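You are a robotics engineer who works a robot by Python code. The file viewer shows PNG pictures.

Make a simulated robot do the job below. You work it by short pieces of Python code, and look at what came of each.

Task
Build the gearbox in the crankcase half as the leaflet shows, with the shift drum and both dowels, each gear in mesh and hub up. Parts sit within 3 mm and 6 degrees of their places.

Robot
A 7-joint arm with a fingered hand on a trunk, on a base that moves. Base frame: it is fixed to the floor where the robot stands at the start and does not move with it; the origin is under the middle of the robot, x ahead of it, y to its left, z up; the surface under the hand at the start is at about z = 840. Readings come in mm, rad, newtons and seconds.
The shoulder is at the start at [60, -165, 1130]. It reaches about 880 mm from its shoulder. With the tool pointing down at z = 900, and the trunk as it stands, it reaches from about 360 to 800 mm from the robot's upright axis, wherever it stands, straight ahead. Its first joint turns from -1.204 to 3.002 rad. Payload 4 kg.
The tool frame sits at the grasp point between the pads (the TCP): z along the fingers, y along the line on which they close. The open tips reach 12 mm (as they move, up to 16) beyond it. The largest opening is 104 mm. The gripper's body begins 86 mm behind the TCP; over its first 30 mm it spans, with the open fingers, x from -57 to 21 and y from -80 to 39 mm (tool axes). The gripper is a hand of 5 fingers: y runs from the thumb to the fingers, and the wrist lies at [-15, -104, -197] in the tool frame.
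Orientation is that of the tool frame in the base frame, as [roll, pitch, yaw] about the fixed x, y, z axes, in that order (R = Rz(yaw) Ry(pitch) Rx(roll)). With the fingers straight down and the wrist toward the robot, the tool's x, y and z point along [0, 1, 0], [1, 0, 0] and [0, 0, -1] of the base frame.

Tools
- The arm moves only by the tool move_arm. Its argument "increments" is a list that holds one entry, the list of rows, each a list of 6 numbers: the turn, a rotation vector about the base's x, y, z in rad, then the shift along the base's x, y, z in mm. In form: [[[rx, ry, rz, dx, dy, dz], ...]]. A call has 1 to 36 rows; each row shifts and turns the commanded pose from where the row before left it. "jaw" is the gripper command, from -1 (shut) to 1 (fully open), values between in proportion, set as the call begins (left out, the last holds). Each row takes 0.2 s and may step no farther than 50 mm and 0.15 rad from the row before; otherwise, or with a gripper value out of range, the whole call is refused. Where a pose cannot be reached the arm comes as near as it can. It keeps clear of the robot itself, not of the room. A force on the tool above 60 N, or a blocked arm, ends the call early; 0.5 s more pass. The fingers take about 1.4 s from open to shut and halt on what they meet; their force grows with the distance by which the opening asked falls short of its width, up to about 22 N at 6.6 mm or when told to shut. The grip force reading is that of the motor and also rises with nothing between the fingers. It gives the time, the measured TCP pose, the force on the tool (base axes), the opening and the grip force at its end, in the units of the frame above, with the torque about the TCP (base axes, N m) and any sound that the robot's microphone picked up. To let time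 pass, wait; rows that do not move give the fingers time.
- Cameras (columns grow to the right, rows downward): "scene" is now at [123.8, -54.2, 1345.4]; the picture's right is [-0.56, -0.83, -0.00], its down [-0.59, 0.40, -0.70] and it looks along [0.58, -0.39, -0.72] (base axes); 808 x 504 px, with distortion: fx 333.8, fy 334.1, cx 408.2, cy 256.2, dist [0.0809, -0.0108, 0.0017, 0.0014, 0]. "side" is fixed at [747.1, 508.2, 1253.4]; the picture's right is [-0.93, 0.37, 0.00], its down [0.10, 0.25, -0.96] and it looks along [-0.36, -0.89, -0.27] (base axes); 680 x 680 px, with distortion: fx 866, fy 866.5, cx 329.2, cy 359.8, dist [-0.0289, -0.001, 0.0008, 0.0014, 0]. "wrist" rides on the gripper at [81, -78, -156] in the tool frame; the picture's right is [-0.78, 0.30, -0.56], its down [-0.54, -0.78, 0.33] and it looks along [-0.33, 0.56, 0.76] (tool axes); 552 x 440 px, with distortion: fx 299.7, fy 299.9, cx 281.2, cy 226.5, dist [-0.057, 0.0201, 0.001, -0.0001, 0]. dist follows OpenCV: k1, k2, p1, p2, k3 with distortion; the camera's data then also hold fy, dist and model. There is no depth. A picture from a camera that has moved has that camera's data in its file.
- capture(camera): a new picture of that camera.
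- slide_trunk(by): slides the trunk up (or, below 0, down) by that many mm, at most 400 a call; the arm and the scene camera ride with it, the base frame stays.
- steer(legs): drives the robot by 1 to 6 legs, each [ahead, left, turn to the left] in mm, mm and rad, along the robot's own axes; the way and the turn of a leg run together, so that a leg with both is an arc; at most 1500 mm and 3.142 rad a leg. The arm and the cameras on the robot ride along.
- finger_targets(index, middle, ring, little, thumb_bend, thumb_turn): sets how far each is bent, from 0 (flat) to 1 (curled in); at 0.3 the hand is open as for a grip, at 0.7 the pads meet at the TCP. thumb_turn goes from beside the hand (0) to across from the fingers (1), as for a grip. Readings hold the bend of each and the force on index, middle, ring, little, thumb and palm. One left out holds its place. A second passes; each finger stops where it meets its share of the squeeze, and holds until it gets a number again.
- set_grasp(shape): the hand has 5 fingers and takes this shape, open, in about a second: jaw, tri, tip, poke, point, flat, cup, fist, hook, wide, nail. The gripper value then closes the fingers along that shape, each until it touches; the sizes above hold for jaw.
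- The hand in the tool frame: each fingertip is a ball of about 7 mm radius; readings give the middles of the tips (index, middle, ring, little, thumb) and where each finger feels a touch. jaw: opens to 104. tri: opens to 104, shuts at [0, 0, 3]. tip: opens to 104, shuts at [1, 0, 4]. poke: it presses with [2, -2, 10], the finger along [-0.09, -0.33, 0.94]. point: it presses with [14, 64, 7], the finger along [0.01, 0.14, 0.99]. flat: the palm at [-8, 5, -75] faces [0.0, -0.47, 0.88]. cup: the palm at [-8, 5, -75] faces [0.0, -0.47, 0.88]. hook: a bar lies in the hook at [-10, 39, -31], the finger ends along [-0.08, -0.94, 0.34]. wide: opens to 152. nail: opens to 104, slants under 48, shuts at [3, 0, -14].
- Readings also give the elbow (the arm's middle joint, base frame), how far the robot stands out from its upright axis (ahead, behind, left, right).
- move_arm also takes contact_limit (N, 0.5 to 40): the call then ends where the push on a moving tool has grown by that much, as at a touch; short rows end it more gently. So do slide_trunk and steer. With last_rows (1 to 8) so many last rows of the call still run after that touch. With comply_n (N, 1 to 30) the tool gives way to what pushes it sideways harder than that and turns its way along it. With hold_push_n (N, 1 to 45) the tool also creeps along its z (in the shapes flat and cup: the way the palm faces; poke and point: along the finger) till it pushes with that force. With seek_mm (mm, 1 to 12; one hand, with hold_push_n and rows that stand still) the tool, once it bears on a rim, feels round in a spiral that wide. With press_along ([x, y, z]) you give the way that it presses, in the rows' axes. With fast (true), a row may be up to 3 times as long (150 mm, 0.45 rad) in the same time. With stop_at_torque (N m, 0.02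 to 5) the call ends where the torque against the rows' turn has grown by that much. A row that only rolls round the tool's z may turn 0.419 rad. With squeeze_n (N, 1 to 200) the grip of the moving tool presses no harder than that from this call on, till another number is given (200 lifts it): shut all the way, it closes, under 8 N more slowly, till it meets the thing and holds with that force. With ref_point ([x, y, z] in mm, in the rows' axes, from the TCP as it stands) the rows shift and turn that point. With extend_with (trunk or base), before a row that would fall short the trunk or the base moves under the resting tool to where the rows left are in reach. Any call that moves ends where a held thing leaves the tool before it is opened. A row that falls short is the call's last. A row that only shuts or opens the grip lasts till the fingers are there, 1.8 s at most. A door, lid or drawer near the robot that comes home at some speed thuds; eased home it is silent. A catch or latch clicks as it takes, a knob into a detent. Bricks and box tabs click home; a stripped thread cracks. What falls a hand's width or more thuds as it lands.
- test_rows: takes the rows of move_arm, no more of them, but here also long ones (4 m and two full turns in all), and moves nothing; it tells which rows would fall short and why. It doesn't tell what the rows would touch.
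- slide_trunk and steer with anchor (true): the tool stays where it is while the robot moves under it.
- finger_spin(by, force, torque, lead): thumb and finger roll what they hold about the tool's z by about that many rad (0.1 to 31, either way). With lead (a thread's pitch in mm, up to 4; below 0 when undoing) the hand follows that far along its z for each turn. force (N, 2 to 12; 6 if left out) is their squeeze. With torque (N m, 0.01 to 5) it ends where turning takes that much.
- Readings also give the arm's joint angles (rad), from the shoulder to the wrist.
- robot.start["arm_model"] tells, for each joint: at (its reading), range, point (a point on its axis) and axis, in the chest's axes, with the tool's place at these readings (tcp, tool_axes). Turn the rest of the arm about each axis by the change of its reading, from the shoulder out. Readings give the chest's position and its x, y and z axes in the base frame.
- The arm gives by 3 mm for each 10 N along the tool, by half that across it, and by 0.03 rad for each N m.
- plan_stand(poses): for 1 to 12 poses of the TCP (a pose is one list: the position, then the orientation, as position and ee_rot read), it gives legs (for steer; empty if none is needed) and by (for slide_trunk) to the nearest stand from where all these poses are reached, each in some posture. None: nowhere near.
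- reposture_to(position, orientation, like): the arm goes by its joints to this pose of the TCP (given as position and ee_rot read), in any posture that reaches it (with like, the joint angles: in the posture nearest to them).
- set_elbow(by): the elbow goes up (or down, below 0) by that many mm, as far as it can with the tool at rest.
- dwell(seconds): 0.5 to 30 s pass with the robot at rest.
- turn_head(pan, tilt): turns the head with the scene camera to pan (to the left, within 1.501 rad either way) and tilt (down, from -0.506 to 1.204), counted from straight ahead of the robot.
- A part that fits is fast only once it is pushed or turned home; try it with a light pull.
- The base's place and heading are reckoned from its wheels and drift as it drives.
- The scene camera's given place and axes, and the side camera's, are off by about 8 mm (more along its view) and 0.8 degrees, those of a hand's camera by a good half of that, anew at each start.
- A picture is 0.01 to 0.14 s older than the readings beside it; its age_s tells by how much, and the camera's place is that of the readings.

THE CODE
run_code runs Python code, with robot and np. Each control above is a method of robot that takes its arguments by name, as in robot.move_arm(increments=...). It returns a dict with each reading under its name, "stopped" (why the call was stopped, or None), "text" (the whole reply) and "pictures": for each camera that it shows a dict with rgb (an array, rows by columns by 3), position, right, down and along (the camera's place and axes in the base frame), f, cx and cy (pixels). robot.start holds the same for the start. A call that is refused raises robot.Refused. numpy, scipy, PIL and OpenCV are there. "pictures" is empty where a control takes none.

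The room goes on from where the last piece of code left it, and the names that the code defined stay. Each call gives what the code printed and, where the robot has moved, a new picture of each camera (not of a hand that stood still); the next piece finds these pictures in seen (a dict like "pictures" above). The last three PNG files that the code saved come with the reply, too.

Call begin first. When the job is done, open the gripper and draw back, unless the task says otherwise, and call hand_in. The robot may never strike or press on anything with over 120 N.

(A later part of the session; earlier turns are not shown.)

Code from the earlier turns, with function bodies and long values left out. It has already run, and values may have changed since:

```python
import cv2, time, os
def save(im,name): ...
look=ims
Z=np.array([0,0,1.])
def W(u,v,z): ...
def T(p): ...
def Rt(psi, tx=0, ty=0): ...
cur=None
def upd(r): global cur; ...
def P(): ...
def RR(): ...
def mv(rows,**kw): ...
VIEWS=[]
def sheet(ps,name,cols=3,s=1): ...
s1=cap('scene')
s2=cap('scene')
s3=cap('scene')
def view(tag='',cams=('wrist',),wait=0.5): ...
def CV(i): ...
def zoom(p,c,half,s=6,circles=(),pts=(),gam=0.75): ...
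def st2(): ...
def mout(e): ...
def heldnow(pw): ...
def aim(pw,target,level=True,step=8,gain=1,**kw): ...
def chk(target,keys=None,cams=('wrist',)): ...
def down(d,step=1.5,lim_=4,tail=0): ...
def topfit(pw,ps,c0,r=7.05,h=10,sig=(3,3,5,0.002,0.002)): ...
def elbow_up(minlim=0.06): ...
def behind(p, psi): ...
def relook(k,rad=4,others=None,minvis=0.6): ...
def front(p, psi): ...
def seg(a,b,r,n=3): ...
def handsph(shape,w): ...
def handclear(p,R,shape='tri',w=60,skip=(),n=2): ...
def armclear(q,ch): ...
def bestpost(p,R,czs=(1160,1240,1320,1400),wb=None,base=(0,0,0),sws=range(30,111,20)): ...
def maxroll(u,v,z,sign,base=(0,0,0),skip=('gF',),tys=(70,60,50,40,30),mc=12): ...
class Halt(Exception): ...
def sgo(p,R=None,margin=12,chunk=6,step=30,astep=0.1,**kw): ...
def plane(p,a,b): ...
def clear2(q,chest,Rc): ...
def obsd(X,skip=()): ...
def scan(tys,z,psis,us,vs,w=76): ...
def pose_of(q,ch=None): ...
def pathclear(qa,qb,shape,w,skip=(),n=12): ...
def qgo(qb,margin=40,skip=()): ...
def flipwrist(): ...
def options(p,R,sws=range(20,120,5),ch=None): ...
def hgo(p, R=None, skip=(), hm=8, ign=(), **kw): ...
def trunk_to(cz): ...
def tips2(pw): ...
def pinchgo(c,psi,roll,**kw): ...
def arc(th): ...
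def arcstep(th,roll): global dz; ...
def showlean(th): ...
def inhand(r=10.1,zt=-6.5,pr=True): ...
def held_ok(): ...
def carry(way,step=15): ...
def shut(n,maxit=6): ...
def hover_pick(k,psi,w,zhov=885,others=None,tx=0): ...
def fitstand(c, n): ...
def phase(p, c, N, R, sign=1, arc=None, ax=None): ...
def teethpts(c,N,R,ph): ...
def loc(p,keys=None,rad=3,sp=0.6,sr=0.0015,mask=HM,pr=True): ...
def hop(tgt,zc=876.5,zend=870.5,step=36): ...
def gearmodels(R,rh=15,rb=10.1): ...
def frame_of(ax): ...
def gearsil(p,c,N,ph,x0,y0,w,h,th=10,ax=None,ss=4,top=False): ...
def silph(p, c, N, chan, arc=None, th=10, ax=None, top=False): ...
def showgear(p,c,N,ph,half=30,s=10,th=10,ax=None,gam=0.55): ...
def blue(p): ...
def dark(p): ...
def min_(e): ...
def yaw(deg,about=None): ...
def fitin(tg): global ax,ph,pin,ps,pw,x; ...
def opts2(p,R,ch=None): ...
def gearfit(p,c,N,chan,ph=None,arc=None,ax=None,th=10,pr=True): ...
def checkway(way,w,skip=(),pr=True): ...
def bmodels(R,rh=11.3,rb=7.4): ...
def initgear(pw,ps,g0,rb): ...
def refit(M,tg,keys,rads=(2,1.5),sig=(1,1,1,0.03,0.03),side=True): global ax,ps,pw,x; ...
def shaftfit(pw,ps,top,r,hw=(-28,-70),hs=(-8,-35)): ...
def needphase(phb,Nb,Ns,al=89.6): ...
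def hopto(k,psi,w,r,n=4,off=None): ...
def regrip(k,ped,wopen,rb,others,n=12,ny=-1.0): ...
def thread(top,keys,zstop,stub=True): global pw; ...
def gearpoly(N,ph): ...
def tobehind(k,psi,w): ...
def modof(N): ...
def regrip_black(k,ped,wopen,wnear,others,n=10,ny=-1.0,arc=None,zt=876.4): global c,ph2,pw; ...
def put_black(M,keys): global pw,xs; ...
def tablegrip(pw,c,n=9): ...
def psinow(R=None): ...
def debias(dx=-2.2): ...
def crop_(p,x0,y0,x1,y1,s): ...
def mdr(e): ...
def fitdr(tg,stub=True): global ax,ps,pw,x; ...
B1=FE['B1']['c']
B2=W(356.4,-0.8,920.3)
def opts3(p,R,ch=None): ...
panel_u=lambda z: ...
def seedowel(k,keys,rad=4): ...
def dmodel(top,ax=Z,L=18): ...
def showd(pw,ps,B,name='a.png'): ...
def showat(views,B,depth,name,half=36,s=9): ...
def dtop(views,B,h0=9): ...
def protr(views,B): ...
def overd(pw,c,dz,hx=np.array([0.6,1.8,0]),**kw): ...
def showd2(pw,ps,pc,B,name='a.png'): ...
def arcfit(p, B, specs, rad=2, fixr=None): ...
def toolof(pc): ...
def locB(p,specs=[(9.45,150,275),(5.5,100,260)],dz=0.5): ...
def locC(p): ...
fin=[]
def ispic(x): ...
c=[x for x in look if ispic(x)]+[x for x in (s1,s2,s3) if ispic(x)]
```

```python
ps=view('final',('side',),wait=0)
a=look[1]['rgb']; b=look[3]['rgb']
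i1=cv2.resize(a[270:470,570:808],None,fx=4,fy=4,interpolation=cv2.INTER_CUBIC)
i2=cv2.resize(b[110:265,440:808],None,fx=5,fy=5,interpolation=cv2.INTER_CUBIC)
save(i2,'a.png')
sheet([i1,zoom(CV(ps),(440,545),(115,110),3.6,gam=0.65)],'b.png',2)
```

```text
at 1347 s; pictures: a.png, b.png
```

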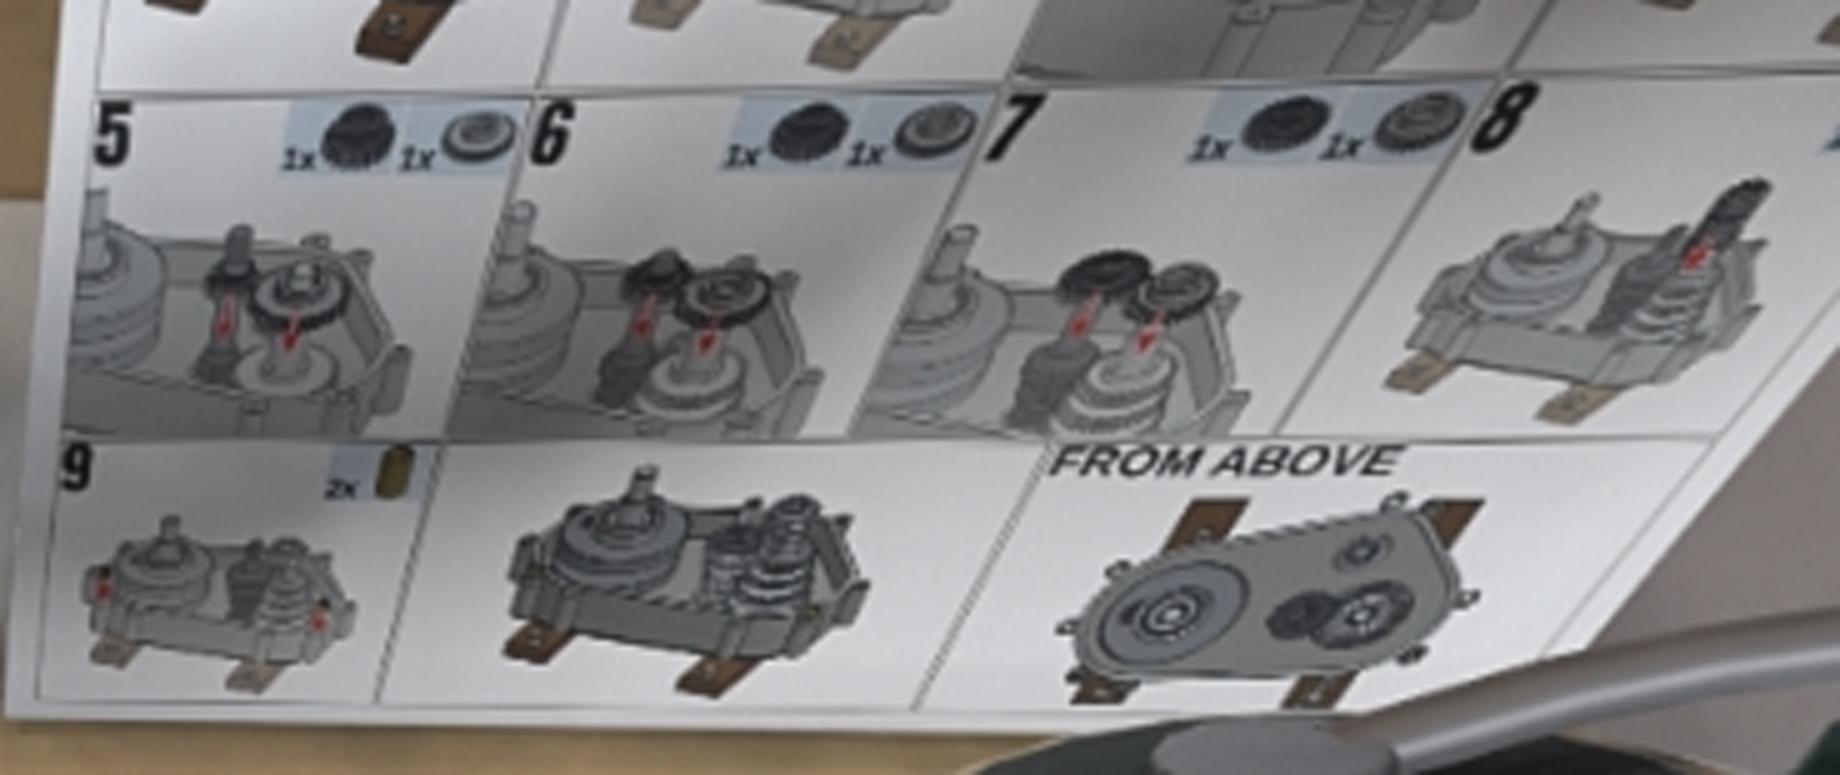

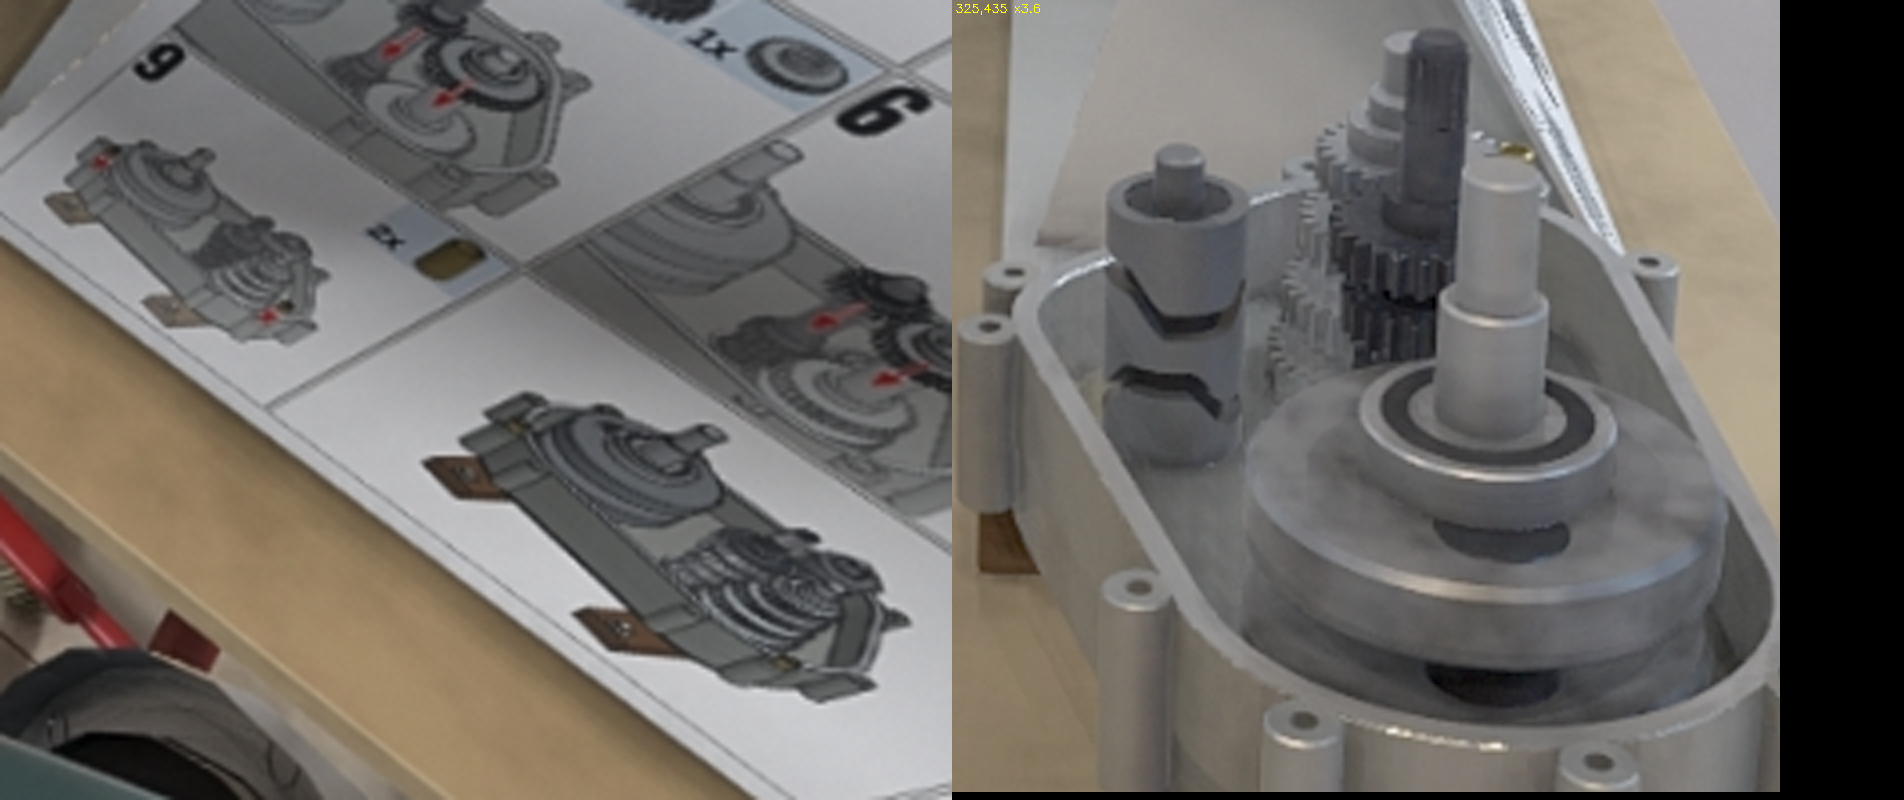

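```python
hgo(W(410,190,1090),Rt(-150),step=20,hm=20)
mv([[0.]*6]*8,jaw=1,squeeze_n=200)
hgo(W(400,260,1140),Rt(-130),step=20,hm=20); st2()
upd(robot.dwell(seconds=3))
pw,ps,pc=view('end',('wrist','side','scene')); loc(pw,['crank','s1','s2','s3','s4','s5','s6','s7','s8'])
cs=[(W(394.0,54.5,963),15),(W(394.0,54.5,982.7),7),(W(394,97,963),11.5),(W(394,97,1000),6),(W(452.1,84.6,954),16.5),(W(452.1,84.6,966),5.5),(B1+9.8*Z,3.3),(B2+9.8*Z,3.3)]
sheet([zoom(CV(ps),(470,540),(115,110),4,circles=cs,gam=0.65),zoom(CV(fin[1]),W(395,70,950),(110,110),4,circles=cs,gam=0.65)],'a.png',2)
print(cur['grip_width'],handclear(P(),RR(),'tri',104,(),3))
```

```text
uvz [ 403.41  256.61 1140.5 ] sw 77 q [ 1.62 -0.04 -1.81  1.1  -1.03  1.89  0.67] lim 0.12 (218, 'cam') fore (267, 262) cz 1387.3 F [ 0.01 -0.54 -0.4 ] None
loc n 7 maxres 0.22 tcp [ 401.47  256.92 1139.83] -cmd [ 1.47 -3.08 -0.17] R [0.23 0.29 0.2 ]
98.7 [(129, 'cranks', 0), (167, 'in', 0), (180, 'crankb', 0)]
at 1357 s; pictures: scene, wrist, side, a.png
```

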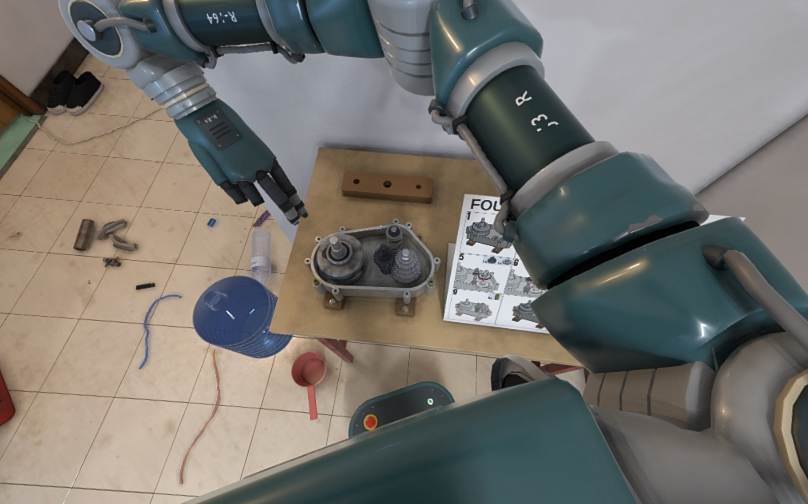

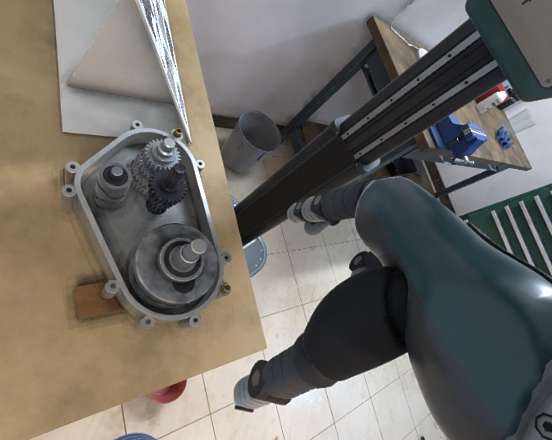

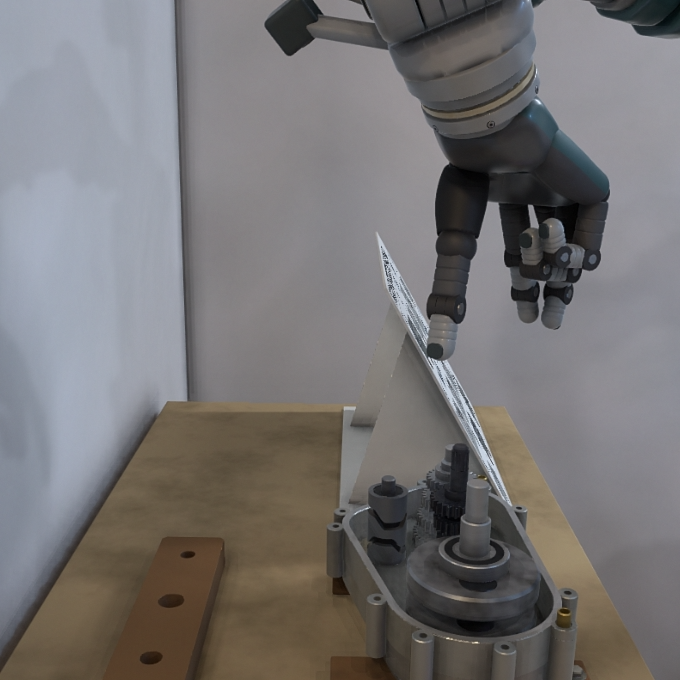

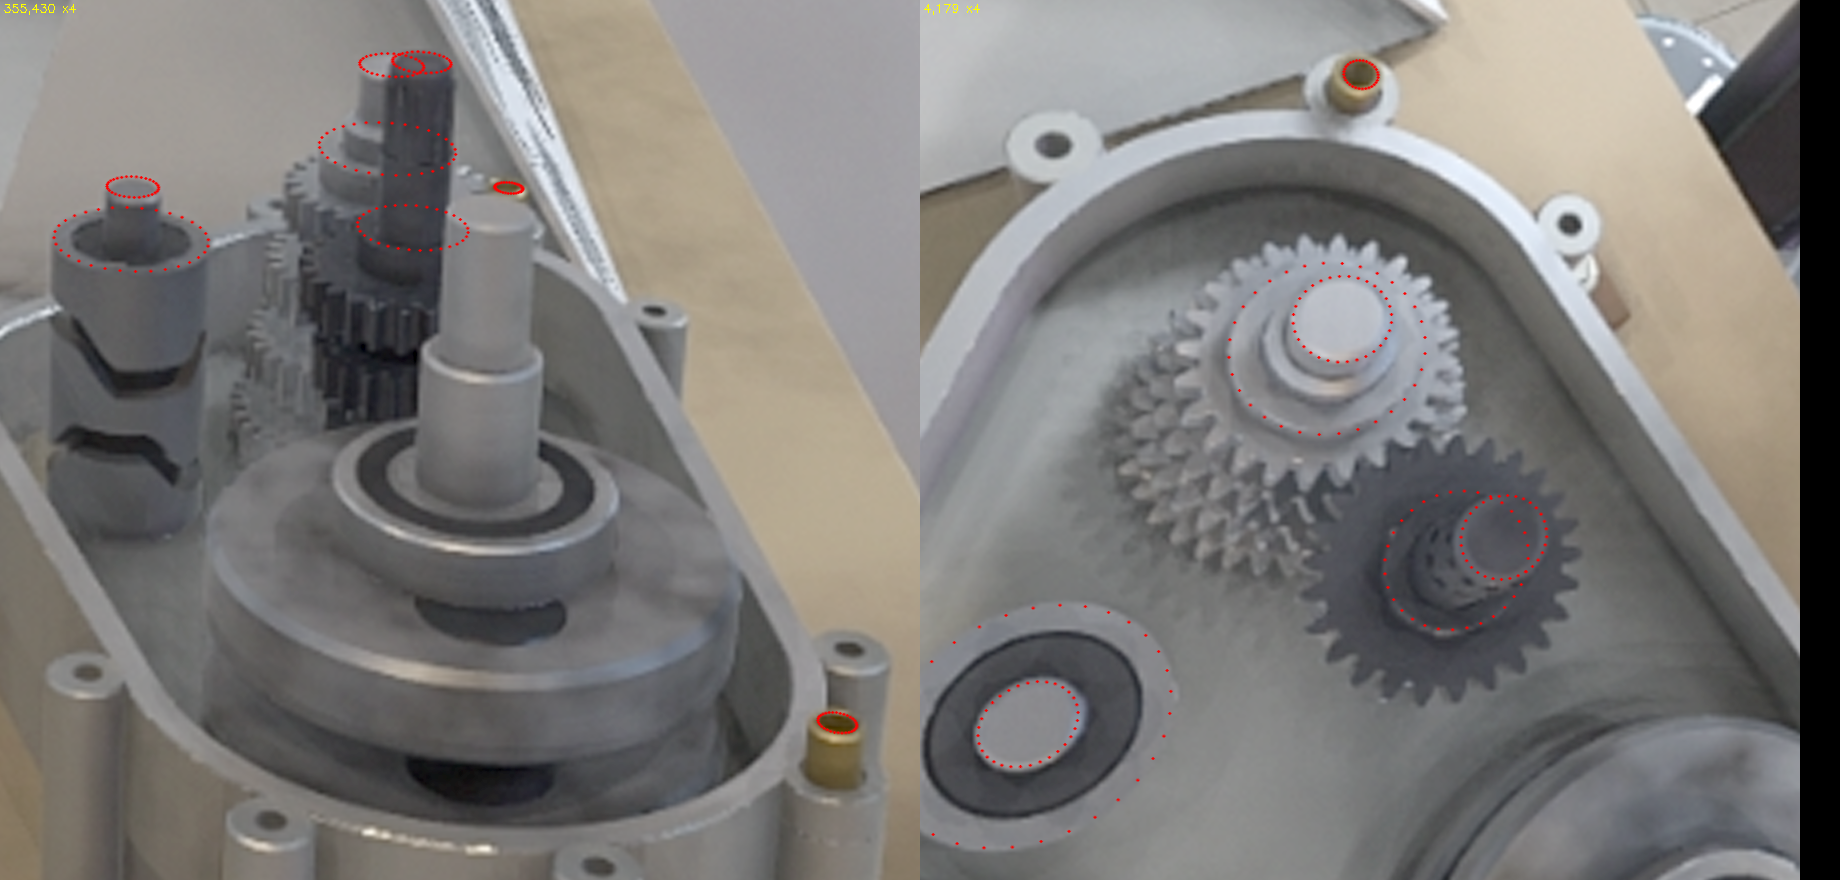

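Request:
hand_in()

```text
Handed in.
```

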